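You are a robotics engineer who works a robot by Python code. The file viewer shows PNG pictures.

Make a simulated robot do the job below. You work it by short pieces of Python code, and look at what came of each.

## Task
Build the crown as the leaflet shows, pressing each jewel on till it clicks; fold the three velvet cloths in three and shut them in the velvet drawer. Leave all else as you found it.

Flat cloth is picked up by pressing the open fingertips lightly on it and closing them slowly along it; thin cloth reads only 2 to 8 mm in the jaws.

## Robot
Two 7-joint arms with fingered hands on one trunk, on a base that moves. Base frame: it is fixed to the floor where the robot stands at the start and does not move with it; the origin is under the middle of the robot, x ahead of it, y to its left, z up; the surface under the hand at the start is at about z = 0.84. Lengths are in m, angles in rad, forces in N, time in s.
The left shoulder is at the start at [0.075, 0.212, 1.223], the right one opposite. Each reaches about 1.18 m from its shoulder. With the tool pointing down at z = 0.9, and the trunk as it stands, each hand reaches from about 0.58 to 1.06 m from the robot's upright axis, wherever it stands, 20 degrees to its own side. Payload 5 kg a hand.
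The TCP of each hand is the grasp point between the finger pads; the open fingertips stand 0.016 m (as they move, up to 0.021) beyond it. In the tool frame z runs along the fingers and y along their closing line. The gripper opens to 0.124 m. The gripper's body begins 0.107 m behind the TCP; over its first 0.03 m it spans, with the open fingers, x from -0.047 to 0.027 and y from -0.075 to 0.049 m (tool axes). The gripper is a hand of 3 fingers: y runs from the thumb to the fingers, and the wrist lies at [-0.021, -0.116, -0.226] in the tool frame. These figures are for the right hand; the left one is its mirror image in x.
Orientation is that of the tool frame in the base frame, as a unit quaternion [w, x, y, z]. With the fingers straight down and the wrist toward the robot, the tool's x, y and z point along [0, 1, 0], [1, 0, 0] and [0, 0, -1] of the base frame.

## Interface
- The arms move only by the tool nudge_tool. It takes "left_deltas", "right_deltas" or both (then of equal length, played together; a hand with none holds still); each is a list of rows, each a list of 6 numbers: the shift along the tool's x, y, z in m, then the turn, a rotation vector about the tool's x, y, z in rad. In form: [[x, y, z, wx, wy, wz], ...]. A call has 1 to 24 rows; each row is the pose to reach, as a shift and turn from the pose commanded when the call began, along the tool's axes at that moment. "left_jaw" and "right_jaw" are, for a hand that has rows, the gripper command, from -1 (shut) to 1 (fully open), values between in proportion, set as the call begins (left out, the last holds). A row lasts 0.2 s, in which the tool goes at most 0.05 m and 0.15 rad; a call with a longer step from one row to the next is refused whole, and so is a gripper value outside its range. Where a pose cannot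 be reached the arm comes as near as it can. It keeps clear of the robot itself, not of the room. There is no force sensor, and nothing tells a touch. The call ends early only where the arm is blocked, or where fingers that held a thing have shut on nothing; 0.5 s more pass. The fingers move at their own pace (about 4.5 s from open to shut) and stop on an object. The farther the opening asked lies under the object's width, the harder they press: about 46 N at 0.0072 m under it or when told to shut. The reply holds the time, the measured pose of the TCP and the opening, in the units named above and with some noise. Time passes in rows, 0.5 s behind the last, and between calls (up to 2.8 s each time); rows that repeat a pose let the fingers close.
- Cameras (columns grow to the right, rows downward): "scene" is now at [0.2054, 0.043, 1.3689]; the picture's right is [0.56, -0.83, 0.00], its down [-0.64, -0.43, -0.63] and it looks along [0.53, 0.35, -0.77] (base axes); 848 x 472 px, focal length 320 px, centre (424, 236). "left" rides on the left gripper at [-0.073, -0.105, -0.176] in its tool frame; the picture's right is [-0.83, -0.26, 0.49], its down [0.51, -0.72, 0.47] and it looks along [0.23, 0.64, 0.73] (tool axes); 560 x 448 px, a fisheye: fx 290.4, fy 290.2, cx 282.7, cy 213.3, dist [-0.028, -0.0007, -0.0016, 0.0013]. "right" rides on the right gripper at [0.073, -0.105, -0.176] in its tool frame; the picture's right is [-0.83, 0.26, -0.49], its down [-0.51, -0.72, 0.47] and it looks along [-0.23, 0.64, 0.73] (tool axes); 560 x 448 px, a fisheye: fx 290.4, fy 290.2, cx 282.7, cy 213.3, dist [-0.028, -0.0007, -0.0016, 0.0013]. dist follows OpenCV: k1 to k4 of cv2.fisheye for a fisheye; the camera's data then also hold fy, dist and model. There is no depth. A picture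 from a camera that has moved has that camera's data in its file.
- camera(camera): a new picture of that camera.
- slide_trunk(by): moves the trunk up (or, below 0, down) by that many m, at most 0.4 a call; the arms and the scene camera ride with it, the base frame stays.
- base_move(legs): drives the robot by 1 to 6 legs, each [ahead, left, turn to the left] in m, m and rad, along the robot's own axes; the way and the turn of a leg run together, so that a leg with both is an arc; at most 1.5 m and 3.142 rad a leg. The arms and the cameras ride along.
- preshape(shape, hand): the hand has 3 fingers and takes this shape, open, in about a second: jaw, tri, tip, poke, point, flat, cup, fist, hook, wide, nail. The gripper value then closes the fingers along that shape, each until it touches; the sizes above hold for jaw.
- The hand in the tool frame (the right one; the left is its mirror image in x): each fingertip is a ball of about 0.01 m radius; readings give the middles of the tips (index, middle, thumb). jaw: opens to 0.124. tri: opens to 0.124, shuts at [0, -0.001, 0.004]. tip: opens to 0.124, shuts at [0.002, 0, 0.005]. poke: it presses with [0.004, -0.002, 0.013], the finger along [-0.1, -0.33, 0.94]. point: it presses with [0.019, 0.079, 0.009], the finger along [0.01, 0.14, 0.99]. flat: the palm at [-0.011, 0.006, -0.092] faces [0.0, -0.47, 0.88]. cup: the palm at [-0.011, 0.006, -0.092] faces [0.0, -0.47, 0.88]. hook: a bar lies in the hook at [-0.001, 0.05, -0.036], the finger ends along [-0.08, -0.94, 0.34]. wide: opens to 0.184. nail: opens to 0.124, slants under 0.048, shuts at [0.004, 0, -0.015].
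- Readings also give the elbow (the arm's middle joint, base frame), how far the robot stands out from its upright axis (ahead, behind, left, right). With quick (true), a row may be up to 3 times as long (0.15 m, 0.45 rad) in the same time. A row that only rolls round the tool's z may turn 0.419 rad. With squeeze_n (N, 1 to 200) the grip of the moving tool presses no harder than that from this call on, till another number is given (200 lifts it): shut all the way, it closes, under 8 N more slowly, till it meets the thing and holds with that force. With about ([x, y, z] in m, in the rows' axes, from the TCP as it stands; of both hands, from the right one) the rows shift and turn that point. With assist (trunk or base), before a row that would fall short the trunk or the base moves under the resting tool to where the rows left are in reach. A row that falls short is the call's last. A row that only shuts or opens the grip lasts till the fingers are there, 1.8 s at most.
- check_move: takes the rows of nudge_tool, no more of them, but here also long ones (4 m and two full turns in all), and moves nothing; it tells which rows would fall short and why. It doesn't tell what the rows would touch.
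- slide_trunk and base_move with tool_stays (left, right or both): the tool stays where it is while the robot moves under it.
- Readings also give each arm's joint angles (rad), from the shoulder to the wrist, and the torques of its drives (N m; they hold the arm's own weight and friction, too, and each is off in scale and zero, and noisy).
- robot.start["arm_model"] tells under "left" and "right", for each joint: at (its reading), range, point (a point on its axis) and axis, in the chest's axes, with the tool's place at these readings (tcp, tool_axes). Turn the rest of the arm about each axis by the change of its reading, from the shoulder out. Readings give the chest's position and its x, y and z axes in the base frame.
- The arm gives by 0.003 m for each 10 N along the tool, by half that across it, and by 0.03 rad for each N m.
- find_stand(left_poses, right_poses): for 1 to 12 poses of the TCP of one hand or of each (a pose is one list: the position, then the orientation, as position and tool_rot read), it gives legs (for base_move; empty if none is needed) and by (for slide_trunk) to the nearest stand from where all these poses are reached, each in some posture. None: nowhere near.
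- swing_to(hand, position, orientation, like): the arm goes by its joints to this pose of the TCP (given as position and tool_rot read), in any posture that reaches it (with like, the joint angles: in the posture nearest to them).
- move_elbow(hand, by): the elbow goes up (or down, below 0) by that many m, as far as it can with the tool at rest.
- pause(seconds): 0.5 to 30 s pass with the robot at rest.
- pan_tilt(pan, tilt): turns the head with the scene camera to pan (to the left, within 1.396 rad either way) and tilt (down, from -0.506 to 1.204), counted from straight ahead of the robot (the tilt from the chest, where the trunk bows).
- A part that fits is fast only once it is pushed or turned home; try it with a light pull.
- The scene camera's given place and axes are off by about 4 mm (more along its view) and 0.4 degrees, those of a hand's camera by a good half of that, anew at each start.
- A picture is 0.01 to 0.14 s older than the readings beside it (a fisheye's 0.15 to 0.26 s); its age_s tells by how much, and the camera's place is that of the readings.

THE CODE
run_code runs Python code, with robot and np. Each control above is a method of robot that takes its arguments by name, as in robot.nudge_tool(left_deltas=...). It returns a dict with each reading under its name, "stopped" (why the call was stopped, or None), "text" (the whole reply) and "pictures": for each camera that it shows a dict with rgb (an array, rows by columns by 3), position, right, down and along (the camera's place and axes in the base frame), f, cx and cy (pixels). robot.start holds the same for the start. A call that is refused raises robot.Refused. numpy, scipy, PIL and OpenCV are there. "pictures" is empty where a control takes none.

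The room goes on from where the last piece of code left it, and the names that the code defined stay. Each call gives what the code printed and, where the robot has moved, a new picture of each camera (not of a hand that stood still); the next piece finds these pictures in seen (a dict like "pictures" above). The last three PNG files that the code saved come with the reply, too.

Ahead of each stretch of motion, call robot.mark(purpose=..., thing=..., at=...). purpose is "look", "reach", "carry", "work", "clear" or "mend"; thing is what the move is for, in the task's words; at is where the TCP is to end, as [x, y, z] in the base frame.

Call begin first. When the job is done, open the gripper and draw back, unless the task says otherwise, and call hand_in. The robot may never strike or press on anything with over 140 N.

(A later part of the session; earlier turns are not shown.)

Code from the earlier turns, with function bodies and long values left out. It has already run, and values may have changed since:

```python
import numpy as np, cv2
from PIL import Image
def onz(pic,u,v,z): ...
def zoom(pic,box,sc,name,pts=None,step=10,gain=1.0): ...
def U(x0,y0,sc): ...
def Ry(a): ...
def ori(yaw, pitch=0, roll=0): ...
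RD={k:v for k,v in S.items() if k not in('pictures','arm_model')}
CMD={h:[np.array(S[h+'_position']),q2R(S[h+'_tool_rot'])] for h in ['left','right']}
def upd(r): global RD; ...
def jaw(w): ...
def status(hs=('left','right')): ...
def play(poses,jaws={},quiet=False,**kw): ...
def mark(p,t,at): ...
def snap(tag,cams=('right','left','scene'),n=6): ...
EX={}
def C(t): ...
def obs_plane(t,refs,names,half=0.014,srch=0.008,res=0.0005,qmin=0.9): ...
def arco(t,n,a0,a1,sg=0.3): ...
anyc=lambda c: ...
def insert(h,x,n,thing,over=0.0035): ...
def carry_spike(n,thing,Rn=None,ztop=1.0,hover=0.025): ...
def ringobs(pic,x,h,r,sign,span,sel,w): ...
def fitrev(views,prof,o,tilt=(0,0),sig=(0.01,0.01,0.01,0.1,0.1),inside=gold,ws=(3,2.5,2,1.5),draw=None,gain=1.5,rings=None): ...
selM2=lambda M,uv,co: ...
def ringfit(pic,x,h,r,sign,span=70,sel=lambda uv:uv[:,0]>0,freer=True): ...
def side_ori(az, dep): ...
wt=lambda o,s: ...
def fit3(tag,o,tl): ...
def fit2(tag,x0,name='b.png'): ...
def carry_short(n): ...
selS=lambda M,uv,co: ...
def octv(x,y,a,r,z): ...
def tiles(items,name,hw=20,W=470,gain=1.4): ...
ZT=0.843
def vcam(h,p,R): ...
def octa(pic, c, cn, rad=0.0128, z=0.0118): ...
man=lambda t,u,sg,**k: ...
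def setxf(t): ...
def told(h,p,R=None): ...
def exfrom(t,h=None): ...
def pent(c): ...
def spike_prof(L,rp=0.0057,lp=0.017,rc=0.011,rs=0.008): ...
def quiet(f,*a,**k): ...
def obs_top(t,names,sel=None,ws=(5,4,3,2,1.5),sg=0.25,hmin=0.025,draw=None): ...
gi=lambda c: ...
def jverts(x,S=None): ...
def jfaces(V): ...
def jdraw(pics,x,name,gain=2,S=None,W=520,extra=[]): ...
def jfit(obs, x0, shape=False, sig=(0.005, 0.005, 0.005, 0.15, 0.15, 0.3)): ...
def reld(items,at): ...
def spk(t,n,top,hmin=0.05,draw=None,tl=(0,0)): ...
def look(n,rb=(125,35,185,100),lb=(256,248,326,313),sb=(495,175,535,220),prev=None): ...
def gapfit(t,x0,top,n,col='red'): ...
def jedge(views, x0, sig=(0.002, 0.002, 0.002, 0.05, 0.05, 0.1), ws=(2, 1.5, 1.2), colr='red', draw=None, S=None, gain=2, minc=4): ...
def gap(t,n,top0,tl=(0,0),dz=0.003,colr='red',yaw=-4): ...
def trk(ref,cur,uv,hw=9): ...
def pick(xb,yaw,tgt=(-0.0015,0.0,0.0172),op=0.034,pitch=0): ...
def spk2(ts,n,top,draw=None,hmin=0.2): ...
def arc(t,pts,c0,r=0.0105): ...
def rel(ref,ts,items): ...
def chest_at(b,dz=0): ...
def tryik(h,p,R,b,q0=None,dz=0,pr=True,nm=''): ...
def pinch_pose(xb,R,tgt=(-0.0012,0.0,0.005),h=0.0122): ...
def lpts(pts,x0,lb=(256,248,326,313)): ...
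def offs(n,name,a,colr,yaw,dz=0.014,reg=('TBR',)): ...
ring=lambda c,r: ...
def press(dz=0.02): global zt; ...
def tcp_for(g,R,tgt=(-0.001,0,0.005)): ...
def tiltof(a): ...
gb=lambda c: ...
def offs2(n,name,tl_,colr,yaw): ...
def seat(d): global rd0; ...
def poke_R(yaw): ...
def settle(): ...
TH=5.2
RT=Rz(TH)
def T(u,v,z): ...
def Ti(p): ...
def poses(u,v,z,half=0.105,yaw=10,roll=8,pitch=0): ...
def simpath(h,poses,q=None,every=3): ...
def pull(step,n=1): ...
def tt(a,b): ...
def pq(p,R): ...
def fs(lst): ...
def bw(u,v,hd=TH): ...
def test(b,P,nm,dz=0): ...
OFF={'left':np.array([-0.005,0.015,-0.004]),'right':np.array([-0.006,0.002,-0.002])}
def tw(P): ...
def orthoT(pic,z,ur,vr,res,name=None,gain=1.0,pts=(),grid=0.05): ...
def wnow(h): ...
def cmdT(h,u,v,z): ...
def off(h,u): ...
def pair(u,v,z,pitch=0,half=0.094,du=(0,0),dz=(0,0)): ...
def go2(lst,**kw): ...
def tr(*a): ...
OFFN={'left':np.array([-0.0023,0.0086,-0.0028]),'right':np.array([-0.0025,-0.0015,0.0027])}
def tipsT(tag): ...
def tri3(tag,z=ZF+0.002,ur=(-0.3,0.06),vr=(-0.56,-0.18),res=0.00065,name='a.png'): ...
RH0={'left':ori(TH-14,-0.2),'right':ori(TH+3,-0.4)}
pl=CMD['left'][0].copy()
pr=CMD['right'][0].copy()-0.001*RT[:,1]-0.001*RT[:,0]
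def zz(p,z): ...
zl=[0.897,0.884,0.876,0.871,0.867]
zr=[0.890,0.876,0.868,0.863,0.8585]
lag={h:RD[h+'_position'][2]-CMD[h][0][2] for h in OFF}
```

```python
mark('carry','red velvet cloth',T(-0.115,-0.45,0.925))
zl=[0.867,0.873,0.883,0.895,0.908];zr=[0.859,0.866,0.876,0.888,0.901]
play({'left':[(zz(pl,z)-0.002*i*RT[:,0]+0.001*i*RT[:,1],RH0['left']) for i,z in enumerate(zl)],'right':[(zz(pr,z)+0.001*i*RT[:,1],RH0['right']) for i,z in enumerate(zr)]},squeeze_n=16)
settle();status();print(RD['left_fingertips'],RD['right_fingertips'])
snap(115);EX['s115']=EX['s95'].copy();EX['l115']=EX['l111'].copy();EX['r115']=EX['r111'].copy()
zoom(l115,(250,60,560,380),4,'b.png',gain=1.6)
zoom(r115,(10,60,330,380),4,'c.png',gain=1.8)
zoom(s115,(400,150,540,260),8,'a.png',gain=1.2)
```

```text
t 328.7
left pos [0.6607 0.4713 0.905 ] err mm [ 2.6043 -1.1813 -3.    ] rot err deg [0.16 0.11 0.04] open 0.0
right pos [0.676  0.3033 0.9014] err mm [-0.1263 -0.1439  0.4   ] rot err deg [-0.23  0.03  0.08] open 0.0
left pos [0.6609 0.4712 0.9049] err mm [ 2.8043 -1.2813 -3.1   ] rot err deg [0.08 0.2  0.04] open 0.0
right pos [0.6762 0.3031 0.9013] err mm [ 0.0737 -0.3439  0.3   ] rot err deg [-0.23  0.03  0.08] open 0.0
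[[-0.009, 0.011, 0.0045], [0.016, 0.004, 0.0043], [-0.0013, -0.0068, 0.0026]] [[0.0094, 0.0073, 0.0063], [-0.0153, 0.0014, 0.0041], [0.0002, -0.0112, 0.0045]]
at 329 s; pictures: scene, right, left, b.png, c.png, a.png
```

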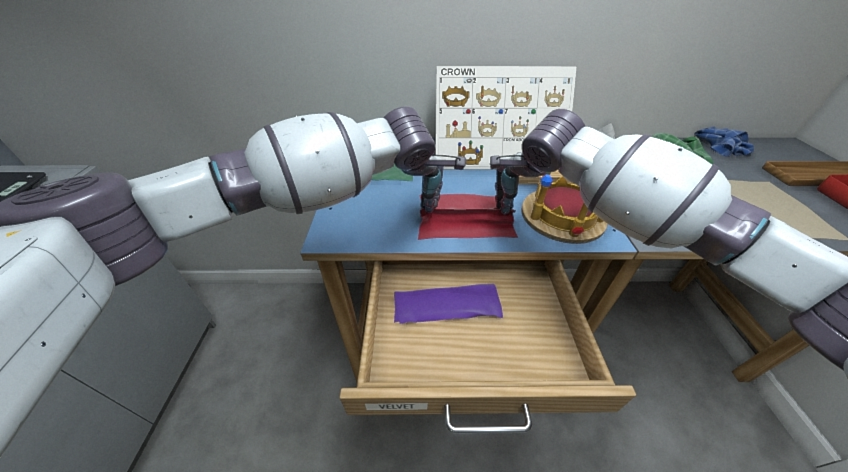

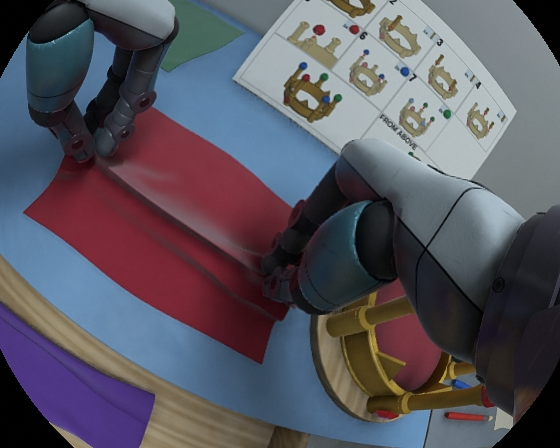

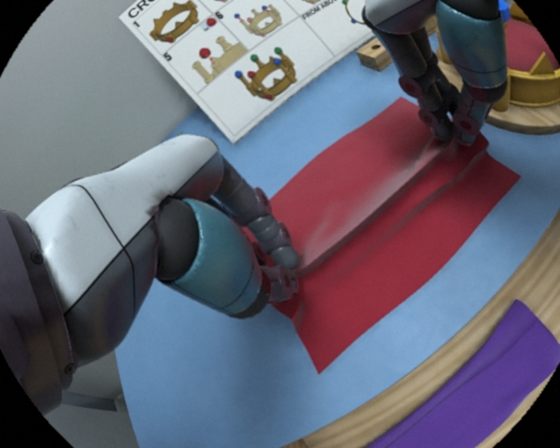

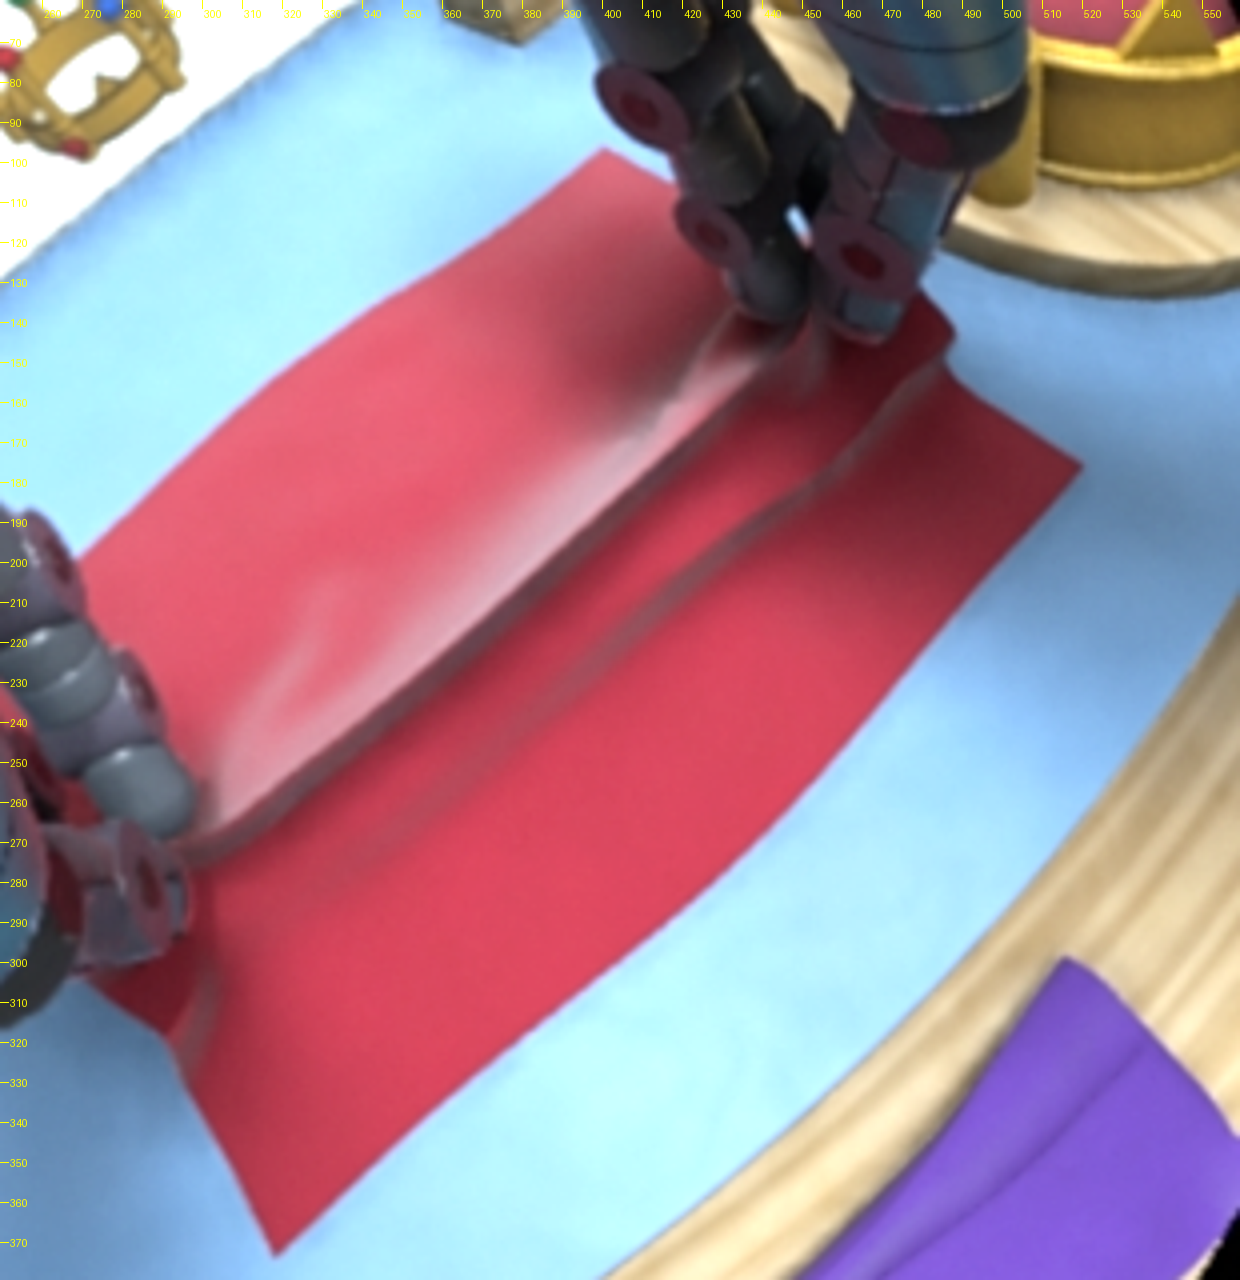

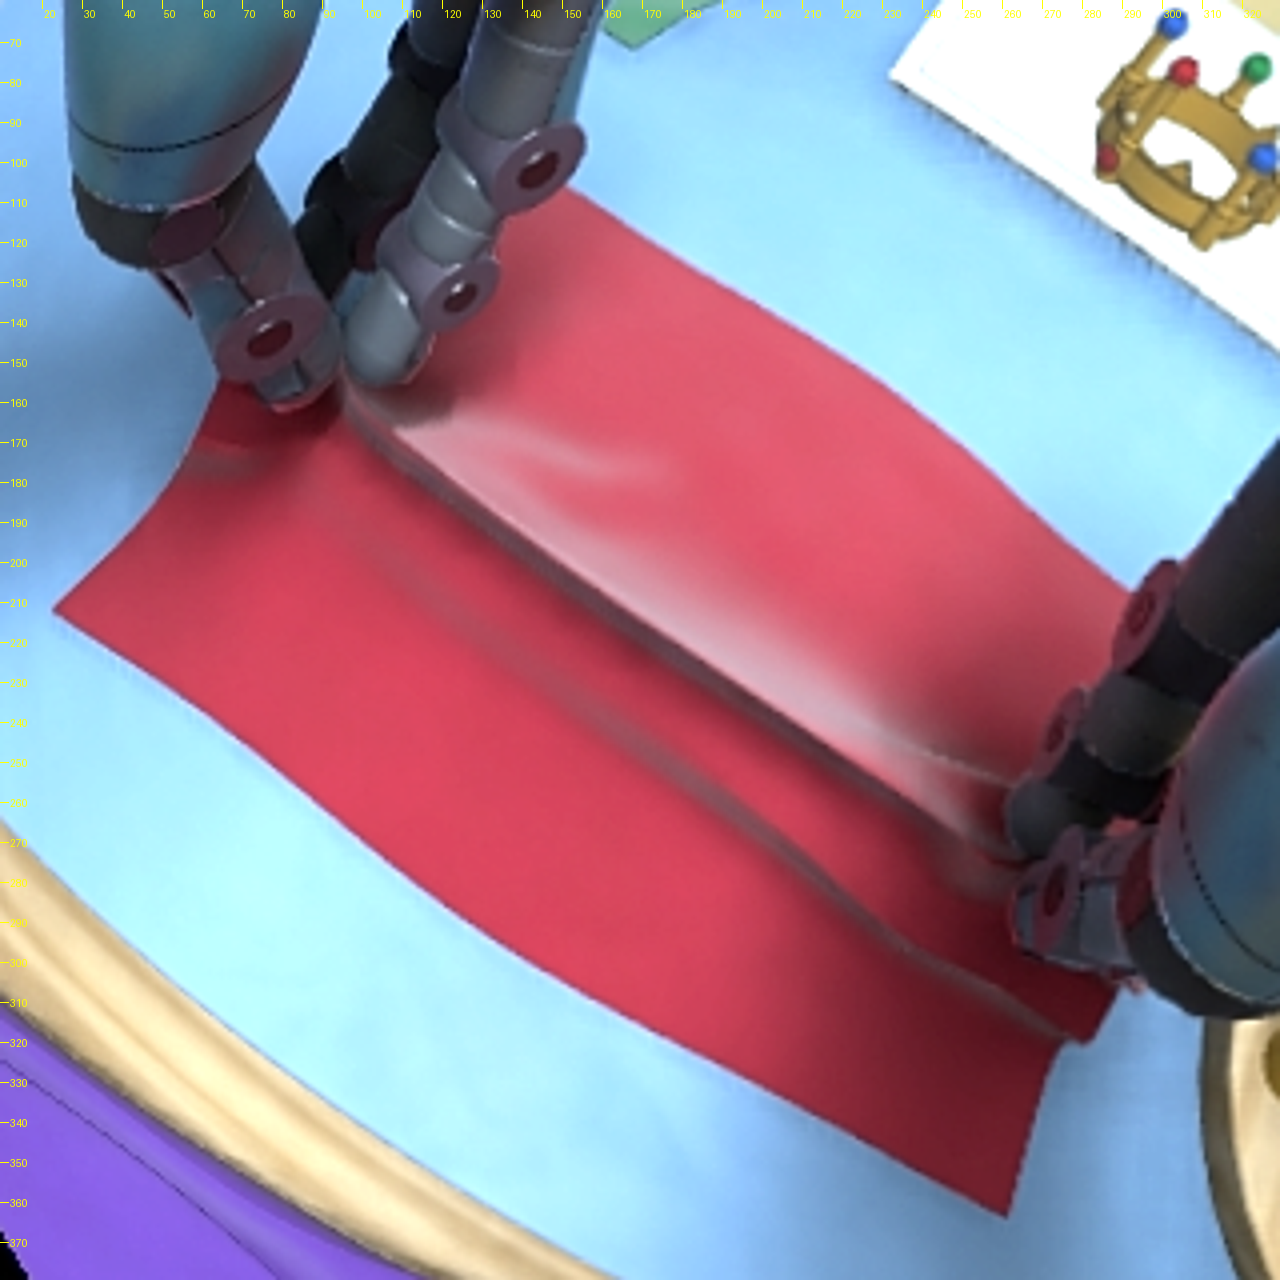

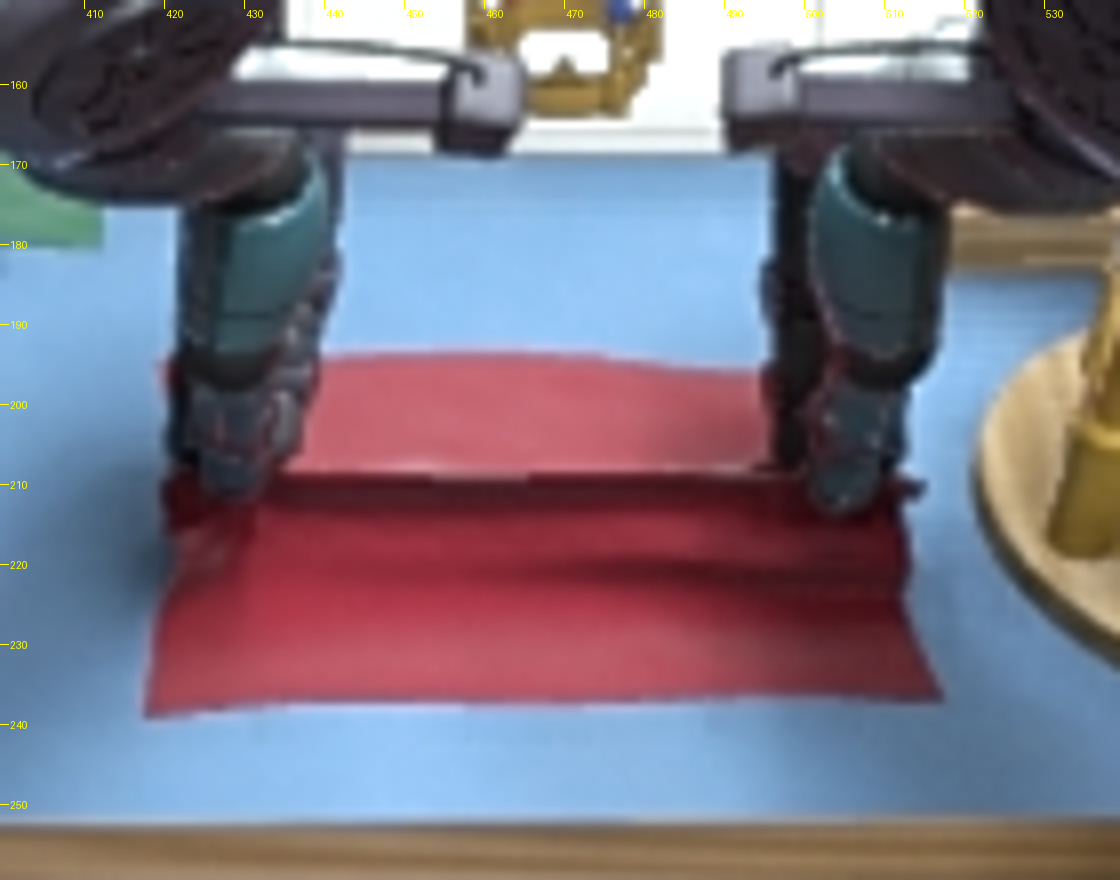

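```python
Lp,Rp,S=C('l115'),C('r115'),C('s115');ul=U(250,60,4);ur=U(10,60,4);us=U(400,150,8)
K=[tr((Lp,*ul(*a)),(Rp,*ur(*b)),(S,*us(*c))) for a,b,c in (((1083,466),(1008,1217),(945,700)),((950,372),(1057,1050),(905,600)),((955,335),(1090,1040),(912,560)))]
for k in K: print(k)
print([np.linalg.norm(K[i][0]-K[i+1][0]).round(4) for i in range(2)])
print('left corner',tr((Lp,*ul(275,1258)),(Rp,*ur(52,610)),(S,*us(143,718))))
print('far right',Ti(onz(Lp,*ul(604,147),ZT+0.002)).round(4))
tri3(115,z=ZT+0.002,ur=(-0.02,0.3),vr=(-0.6,-0.24))
# flat cloth: look for the mesh in the edges
I=orthoT(C('r111'),ZT+0.002,(0.0,0.3),(-0.55,-0.26),0.00025,gain=1.0); a=np.array(I).astype(float)[...,0]
a=cv2.GaussianBlur(a,(0,0),3); a=a-cv2.GaussianBlur(a,(0,0),40); Image.fromarray(np.clip(128+a*25,0,255).astype(np.uint8)).save('b.png')
```

```text
(array([ 0.0503, -0.5229,  0.844 ]), [0.0003, 0.0008, 0.0005])
(array([ 0.0892, -0.5169,  0.851 ]), [0.0007, 0.0006, 0.0003])
(array([ 0.0877, -0.5152,  0.8683]), [0.0016, 0.0011, 0.0007])
[np.float64(0.04), np.float64(0.0174)]
left corner (array([ 0.0428, -0.274 ,  0.8435]), [0.0006, 0.0001, 0.0007])
far right [ 0.2209 -0.5254  0.845 ]
[[0.116, -0.481, 0.895], [0.111, -0.506, 0.897], [0.098, -0.491, 0.897], [0.12, -0.317, 0.894], [0.118, -0.291, 0.894], [0.104, -0.306, 0.896]]
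at 329 s; pictures: a.png, b.png
```

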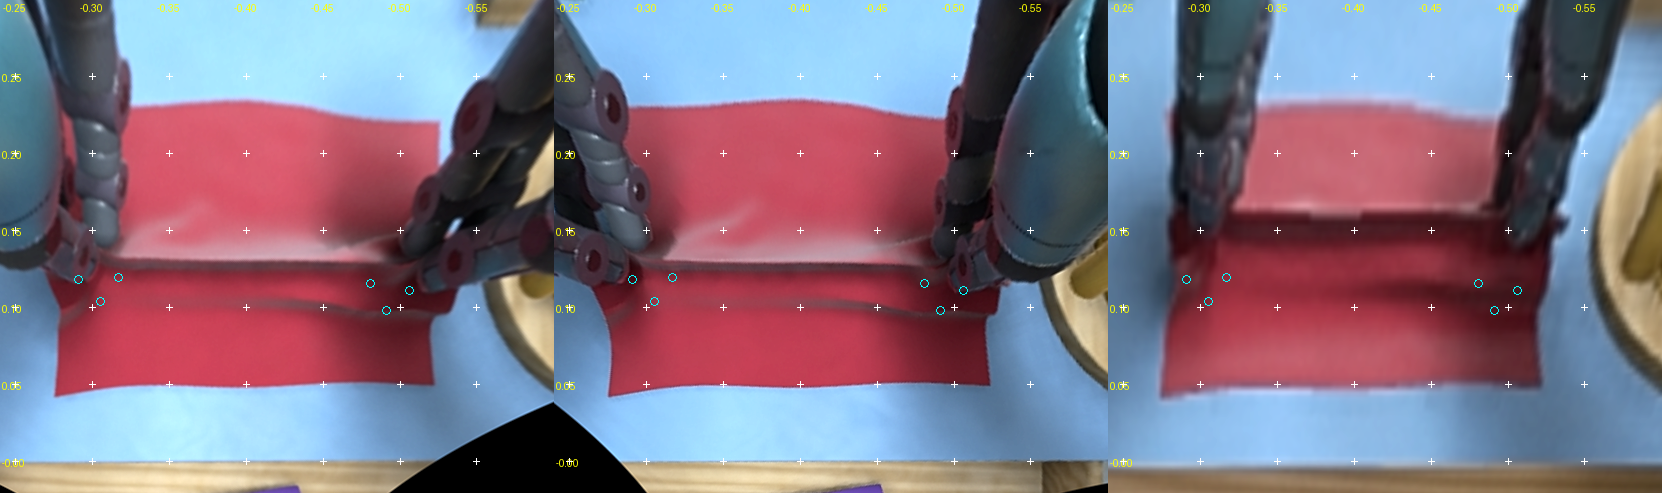

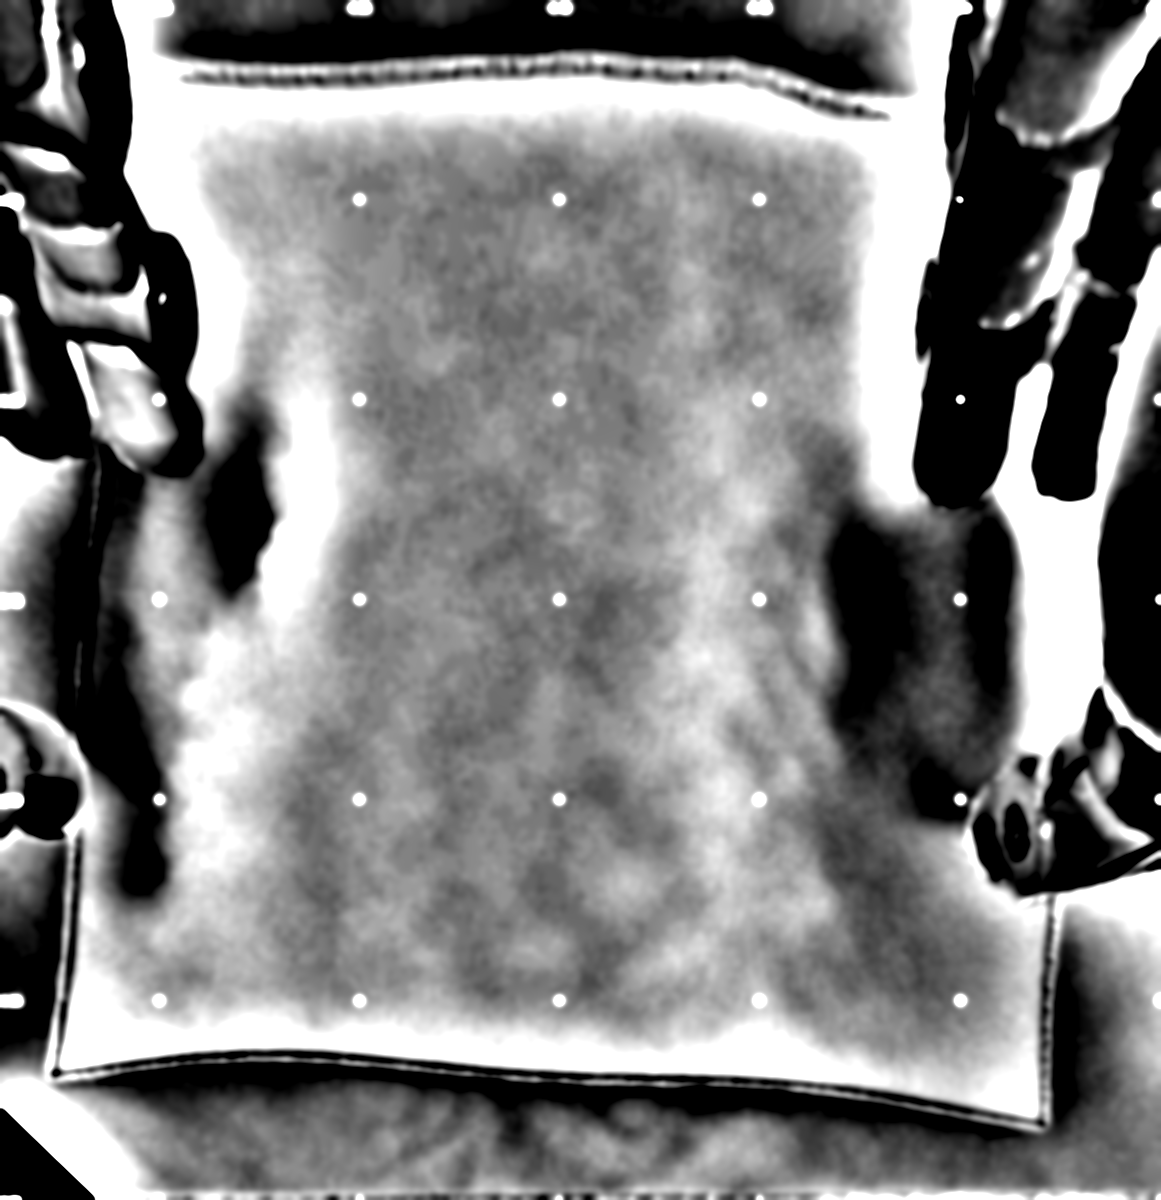

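```python
mark('mend','red velvet cloth',T(0.137,-0.49,0.862))
OFFF={h:OFF[h].copy() for h in OFF};OFFN2=OFFN
def pr2(u,v,z,pitch=0,half=0.0915,du=(0,0)):
    M=RT@Ry(-pitch)@RT.T
    return {'left':(T(u+du[0],v+half,z)-OFF['left']-np.array([0.0028,-0.0013,-0.003]),M@RH0['left']),'right':(T(u+du[1],v-half,z)-OFF['right'],M@RH0['right'])}
print({h:Ti(wnow(h)).round(4) for h in OFF})
D2=(0.003,0)
P=[pr2(u,-0.398,z,du=D2) for u,z in ((0.101,0.895),(0.092,0.887),(0.083,0.878),(0.075,0.871),(0.070,0.868))]
play({h:[p[h] for p in P] for h in OFF},quiet=True)
P=[pr2(u,-0.398,z,du=D2) for u,z in ((0.070,0.868),(0.070,0.869),(0.070,0.872),(0.071,0.880),(0.076,0.892),(0.09,0.903),(0.11,0.907),(0.128,0.905),(0.136,0.902))]
play({h:[p[h] for p in P] for h in OFF},{'left':jaw(0.033),'right':jaw(0.033)})
settle();status();print(RD['left_fingertips'],RD['right_fingertips'])
snap(116);EX['s116']=EX['s95'].copy();EX['l116']=EX['l111'].copy();EX['r116']=EX['r111'].copy()
tri3(116,z=ZT+0.002,ur=(-0.02,0.3),vr=(-0.6,-0.24))
zoom(l116,(250,60,560,420),3,'b.png',gain=1.6)
zoom(r116,(10,60,330,420),3,'c.png',gain=1.8)
```

```text
{'left': array([ 0.1111, -0.3057,  0.8988]), 'right': array([ 0.1091, -0.4908,  0.9011])}
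t 333.8
left pos [0.6895 0.4728 0.9079] err mm [ 3.5212 -1.4544 -3.1972] rot err deg [ 0.17  0.27 -0.12] open 0.0331
right pos [0.7032 0.3064 0.9019] err mm [ 0.3399 -0.4032 -0.2769] rot err deg [-0.24  0.19  0.08] open 0.0327
left pos [0.6894 0.4728 0.9078] err mm [ 3.4212 -1.4544 -3.2972] rot err deg [ 0.16  0.11 -0.12] open 0.0331
right pos [0.7031 0.3064 0.9017] err mm [ 0.2399 -0.4032 -0.4769] rot err deg [-0.23  0.03  0.08] open 0.0327
[[-0.0098, 0.0255, 0.0055], [0.0154, 0.0265, 0.0054], [0.0005, -0.0283, 0.0025]] [[0.009, 0.0268, 0.005], [-0.0156, 0.0263, 0.0049], [0.0001, -0.0285, 0.0031]]
[[0.162, -0.479, 0.896], [0.163, -0.504, 0.897], [0.108, -0.491, 0.899], [0.162, -0.322, 0.896], [0.169, -0.297, 0.896], [0.112, -0.3, 0.9]]
at 334 s; pictures: scene, right, left, a.png, b.png, c.png
```

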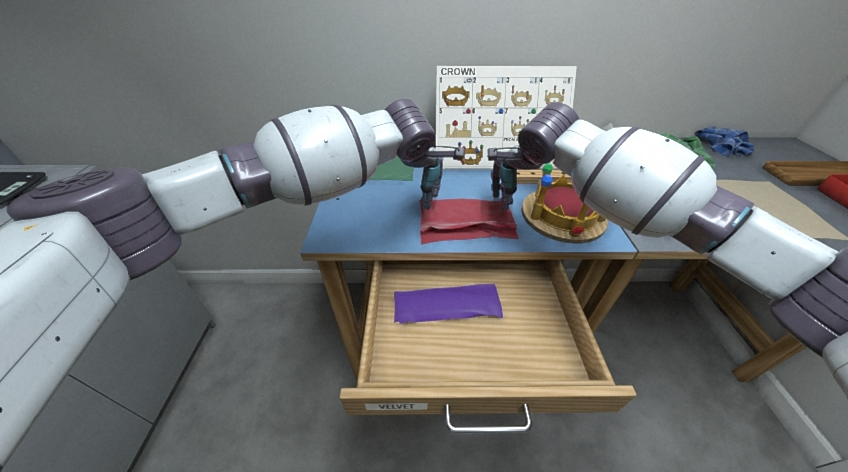

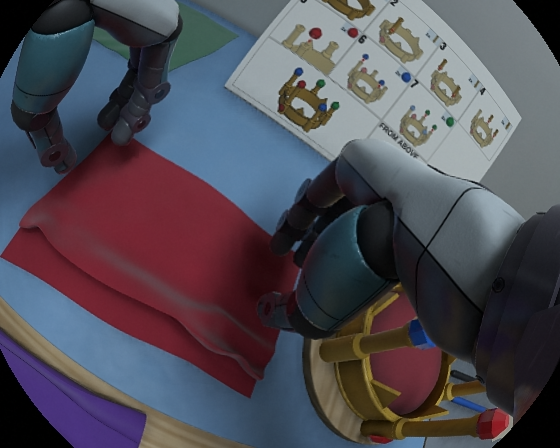

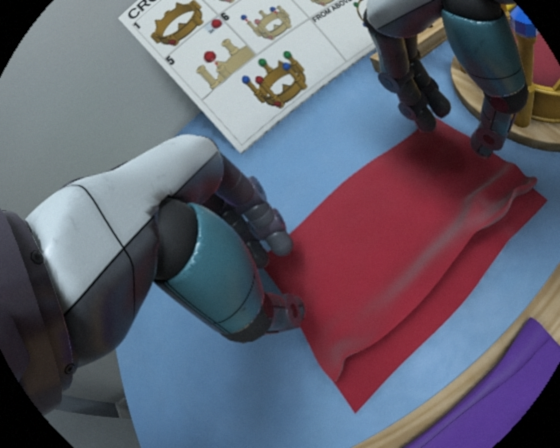

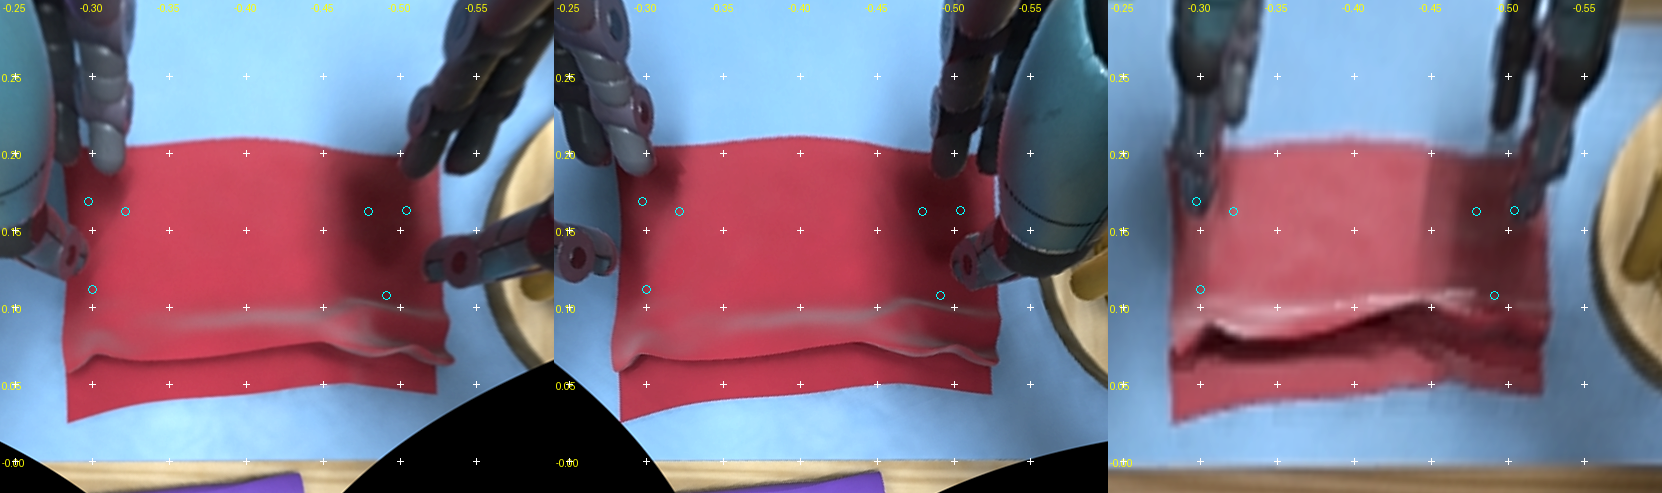

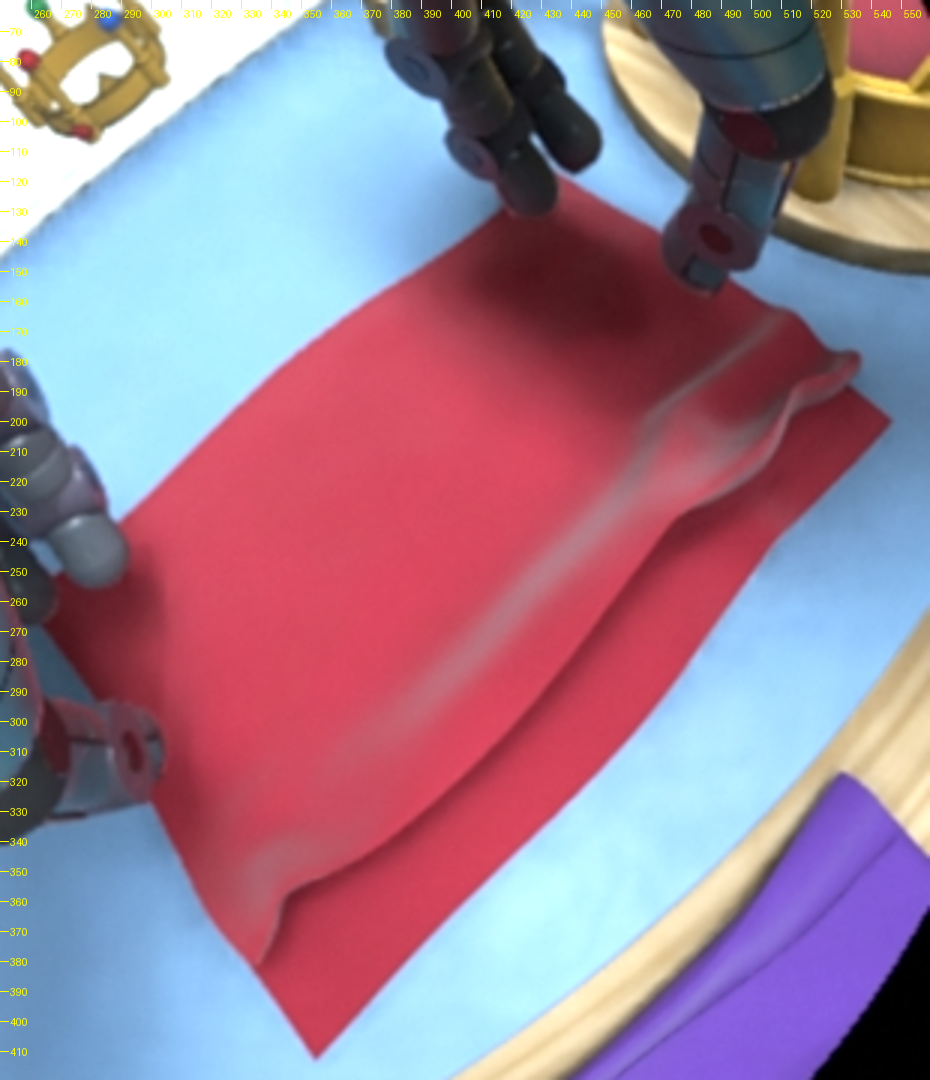

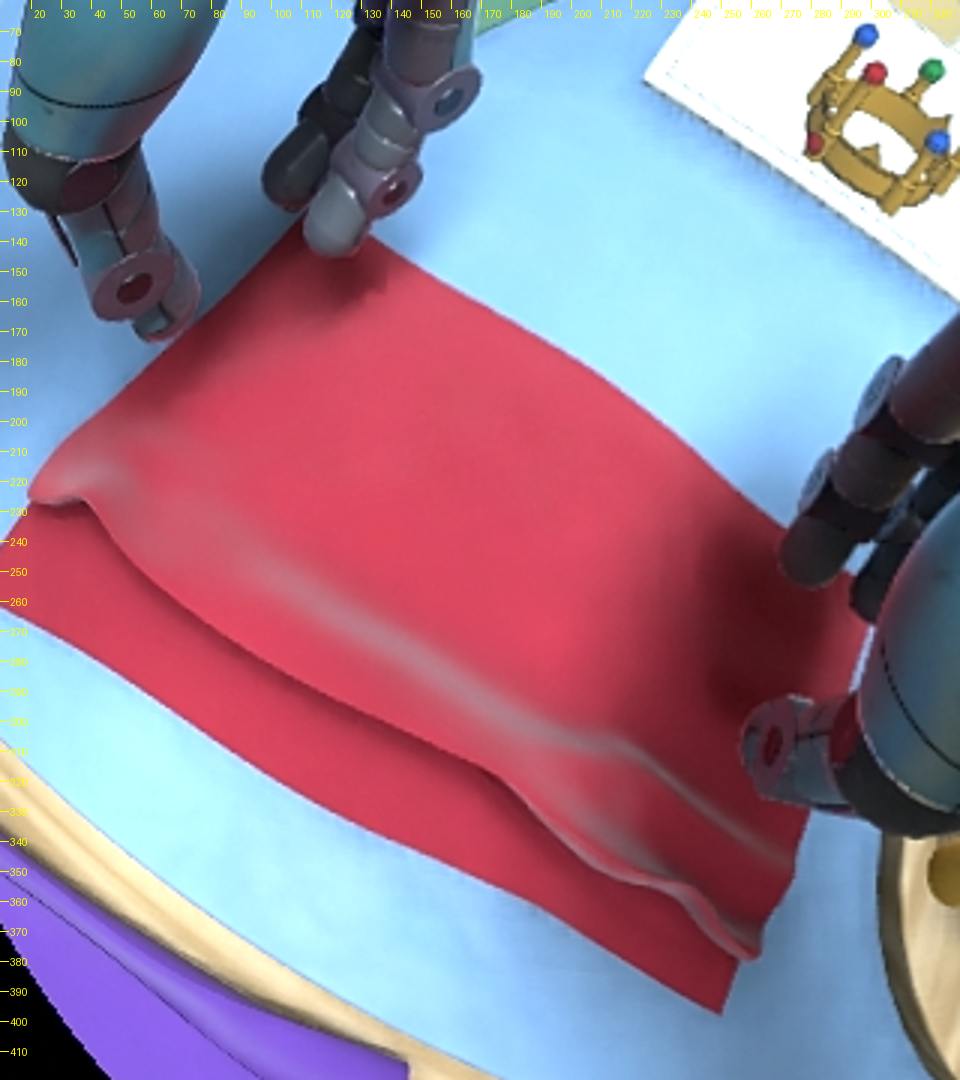

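```python
def pr3(u,v,zl,zr,pitch=0,du=(0.006,0)):
    P=pr2(u,v,0.86,pitch,du=du); P['left'][0][2]=zl;P['right'][0][2]=zr; return P
v0=-0.4005
P=[pr3(0.128,v0+0.001,0.899,0.890,-4),pr3(0.120,v0,0.887,0.878,-8),pr3(0.116,v0,0.878,0.869,-10),pr3(0.115,v0,0.873,0.8645,-10),pr3(0.115,v0,0.871,0.8625,-10)]
P+=[pr3(0.115+s,v0+s*0.1,0.871,0.8625,-10) for s in (0.005,0.013,0.022,0.031,0.036)]
P+=[pr3(0.151,v0+0.0036,0.868,0.860,-5),pr3(0.150,v0+0.0036,0.865,0.8572,0)]
play({h:[p[h] for p in P] for h in OFF})
settle();print(RD['left_fingertips'],RD['right_fingertips'])
snap(117);EX['s117']=EX['s95'].copy();EX['l117']=EX['l111'].copy();EX['r117']=EX['r111'].copy()
tri3(117,z=ZT+0.002,ur=(-0.02,0.3),vr=(-0.6,-0.24))
zoom(l117,(250,60,560,420),3,'b.png',gain=1.6)
zoom(r117,(10,60,330,420),3,'c.png',gain=1.8)
```

```text
t 337.1
left pos [0.7046 0.4748 0.8676] err mm [ 1.7909 -2.0907  2.6   ] rot err deg [-0.04 -0.36  0.04] open 0.0342
right pos [0.7159 0.3092 0.8619] err mm [-0.8028  0.0325  4.7   ] rot err deg [-0.03 -0.45  0.08] open 0.0338
[[-0.0076, 0.0257, 0.0058], [0.015, 0.0281, 0.0051], [0.0005, -0.0283, 0.0025]] [[0.0078, 0.0271, 0.0053], [-0.0153, 0.0254, 0.0051], [0.0001, -0.0285, 0.0031]]
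[[0.176, -0.479, 0.857], [0.176, -0.502, 0.857], [0.121, -0.49, 0.859], [0.179, -0.319, 0.856], [0.186, -0.297, 0.857], [0.128, -0.3, 0.859]]
at 338 s; pictures: scene, right, left, a.png, b.png, c.png
```

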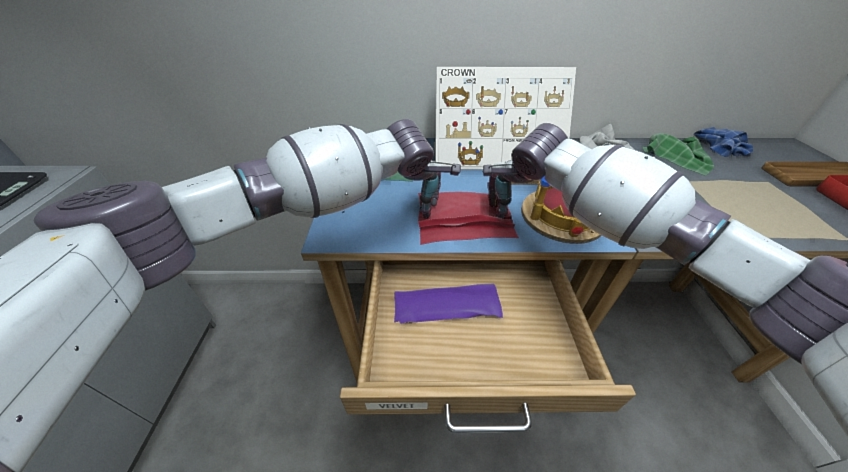

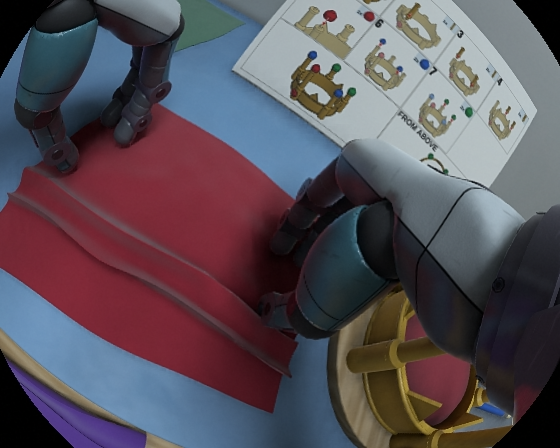

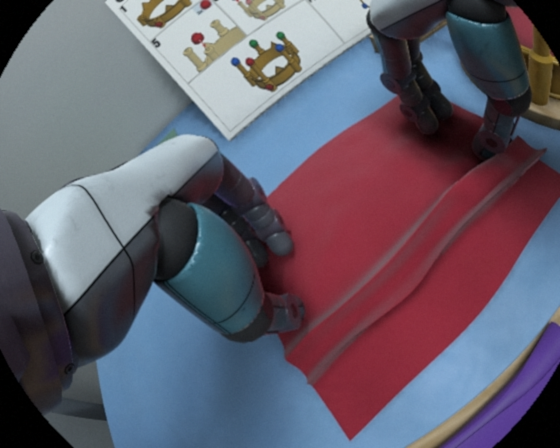

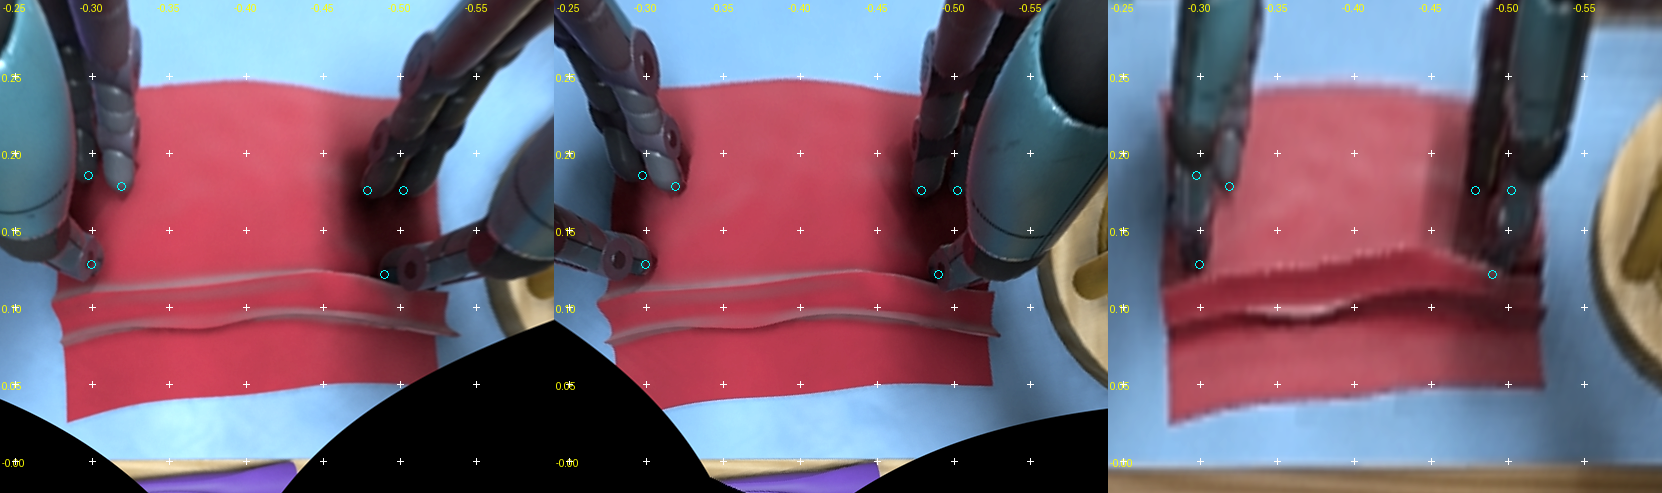

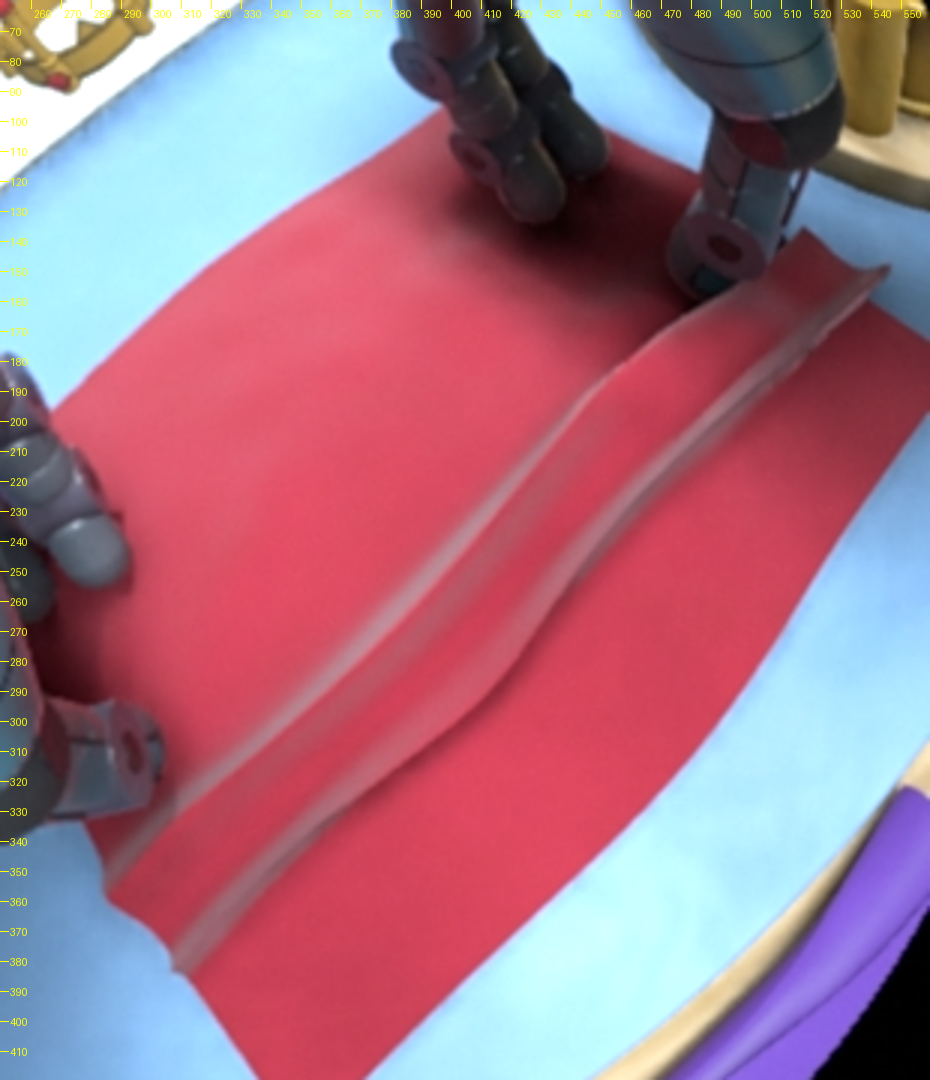

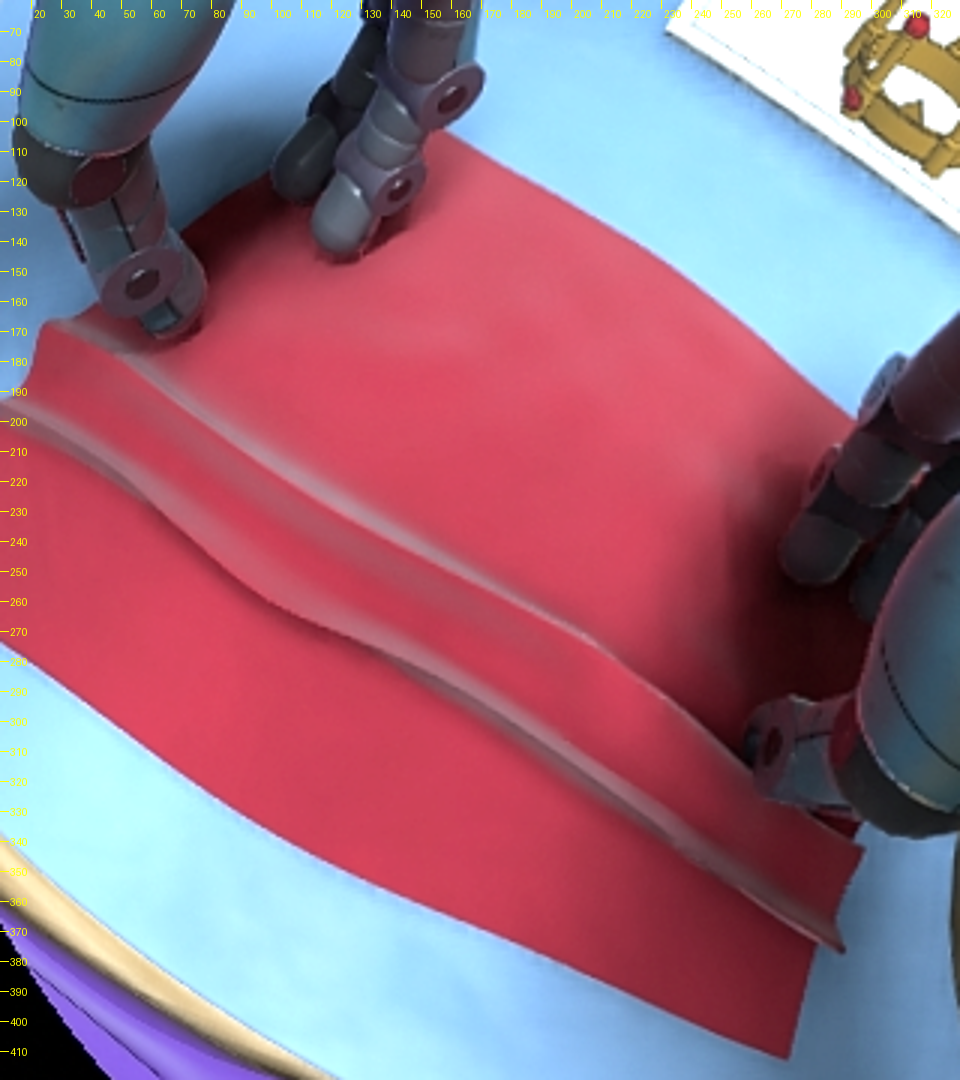

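```python
mark('work','red velvet cloth',T(0.15,-0.49,0.862))
play({h:[tuple(CMD[h])]*6 for h in OFF},{'left':-1,'right':-1},squeeze_n=7)
if max(RD['left_opening'],RD['right_opening'])>0.004: upd(robot.pause(seconds=0.7));status()
print(RD['left_fingertips'],RD['right_fingertips'])
snap(118);EX['s118']=EX['s95'].copy();EX['l118']=EX['l111'].copy();EX['r118']=EX['r111'].copy()
tri3(118,z=ZT+0.002,ur=(-0.02,0.3),vr=(-0.6,-0.24))
zoom(l118,(250,60,560,420),3,'b.png',gain=1.6)
zoom(r118,(10,60,330,420),3,'c.png',gain=1.8)
```

```text
t 340.8
left pos [0.7044 0.4738 0.8673] err mm [ 1.5909 -3.0907  2.3   ] rot err deg [-0.24  0.22  0.13] open 0.0
right pos [0.7155 0.3106 0.8624] err mm [-1.2028  1.4325  5.2   ] rot err deg [0.09 0.05 0.08] open 0.0
[[-0.0077, 0.0054, 0.0053], [0.0158, 0.0048, 0.004], [0.001, -0.0103, 0.0042]] [[0.0082, 0.0044, 0.0053], [-0.0145, 0.0017, 0.0049], [-0.001, -0.0128, 0.0049]]
[[0.153, -0.478, 0.857], [0.151, -0.501, 0.857], [0.136, -0.489, 0.857], [0.158, -0.316, 0.856], [0.163, -0.293, 0.857], [0.145, -0.304, 0.857]]
at 341 s; pictures: scene, right, left, a.png, b.png, c.png
```

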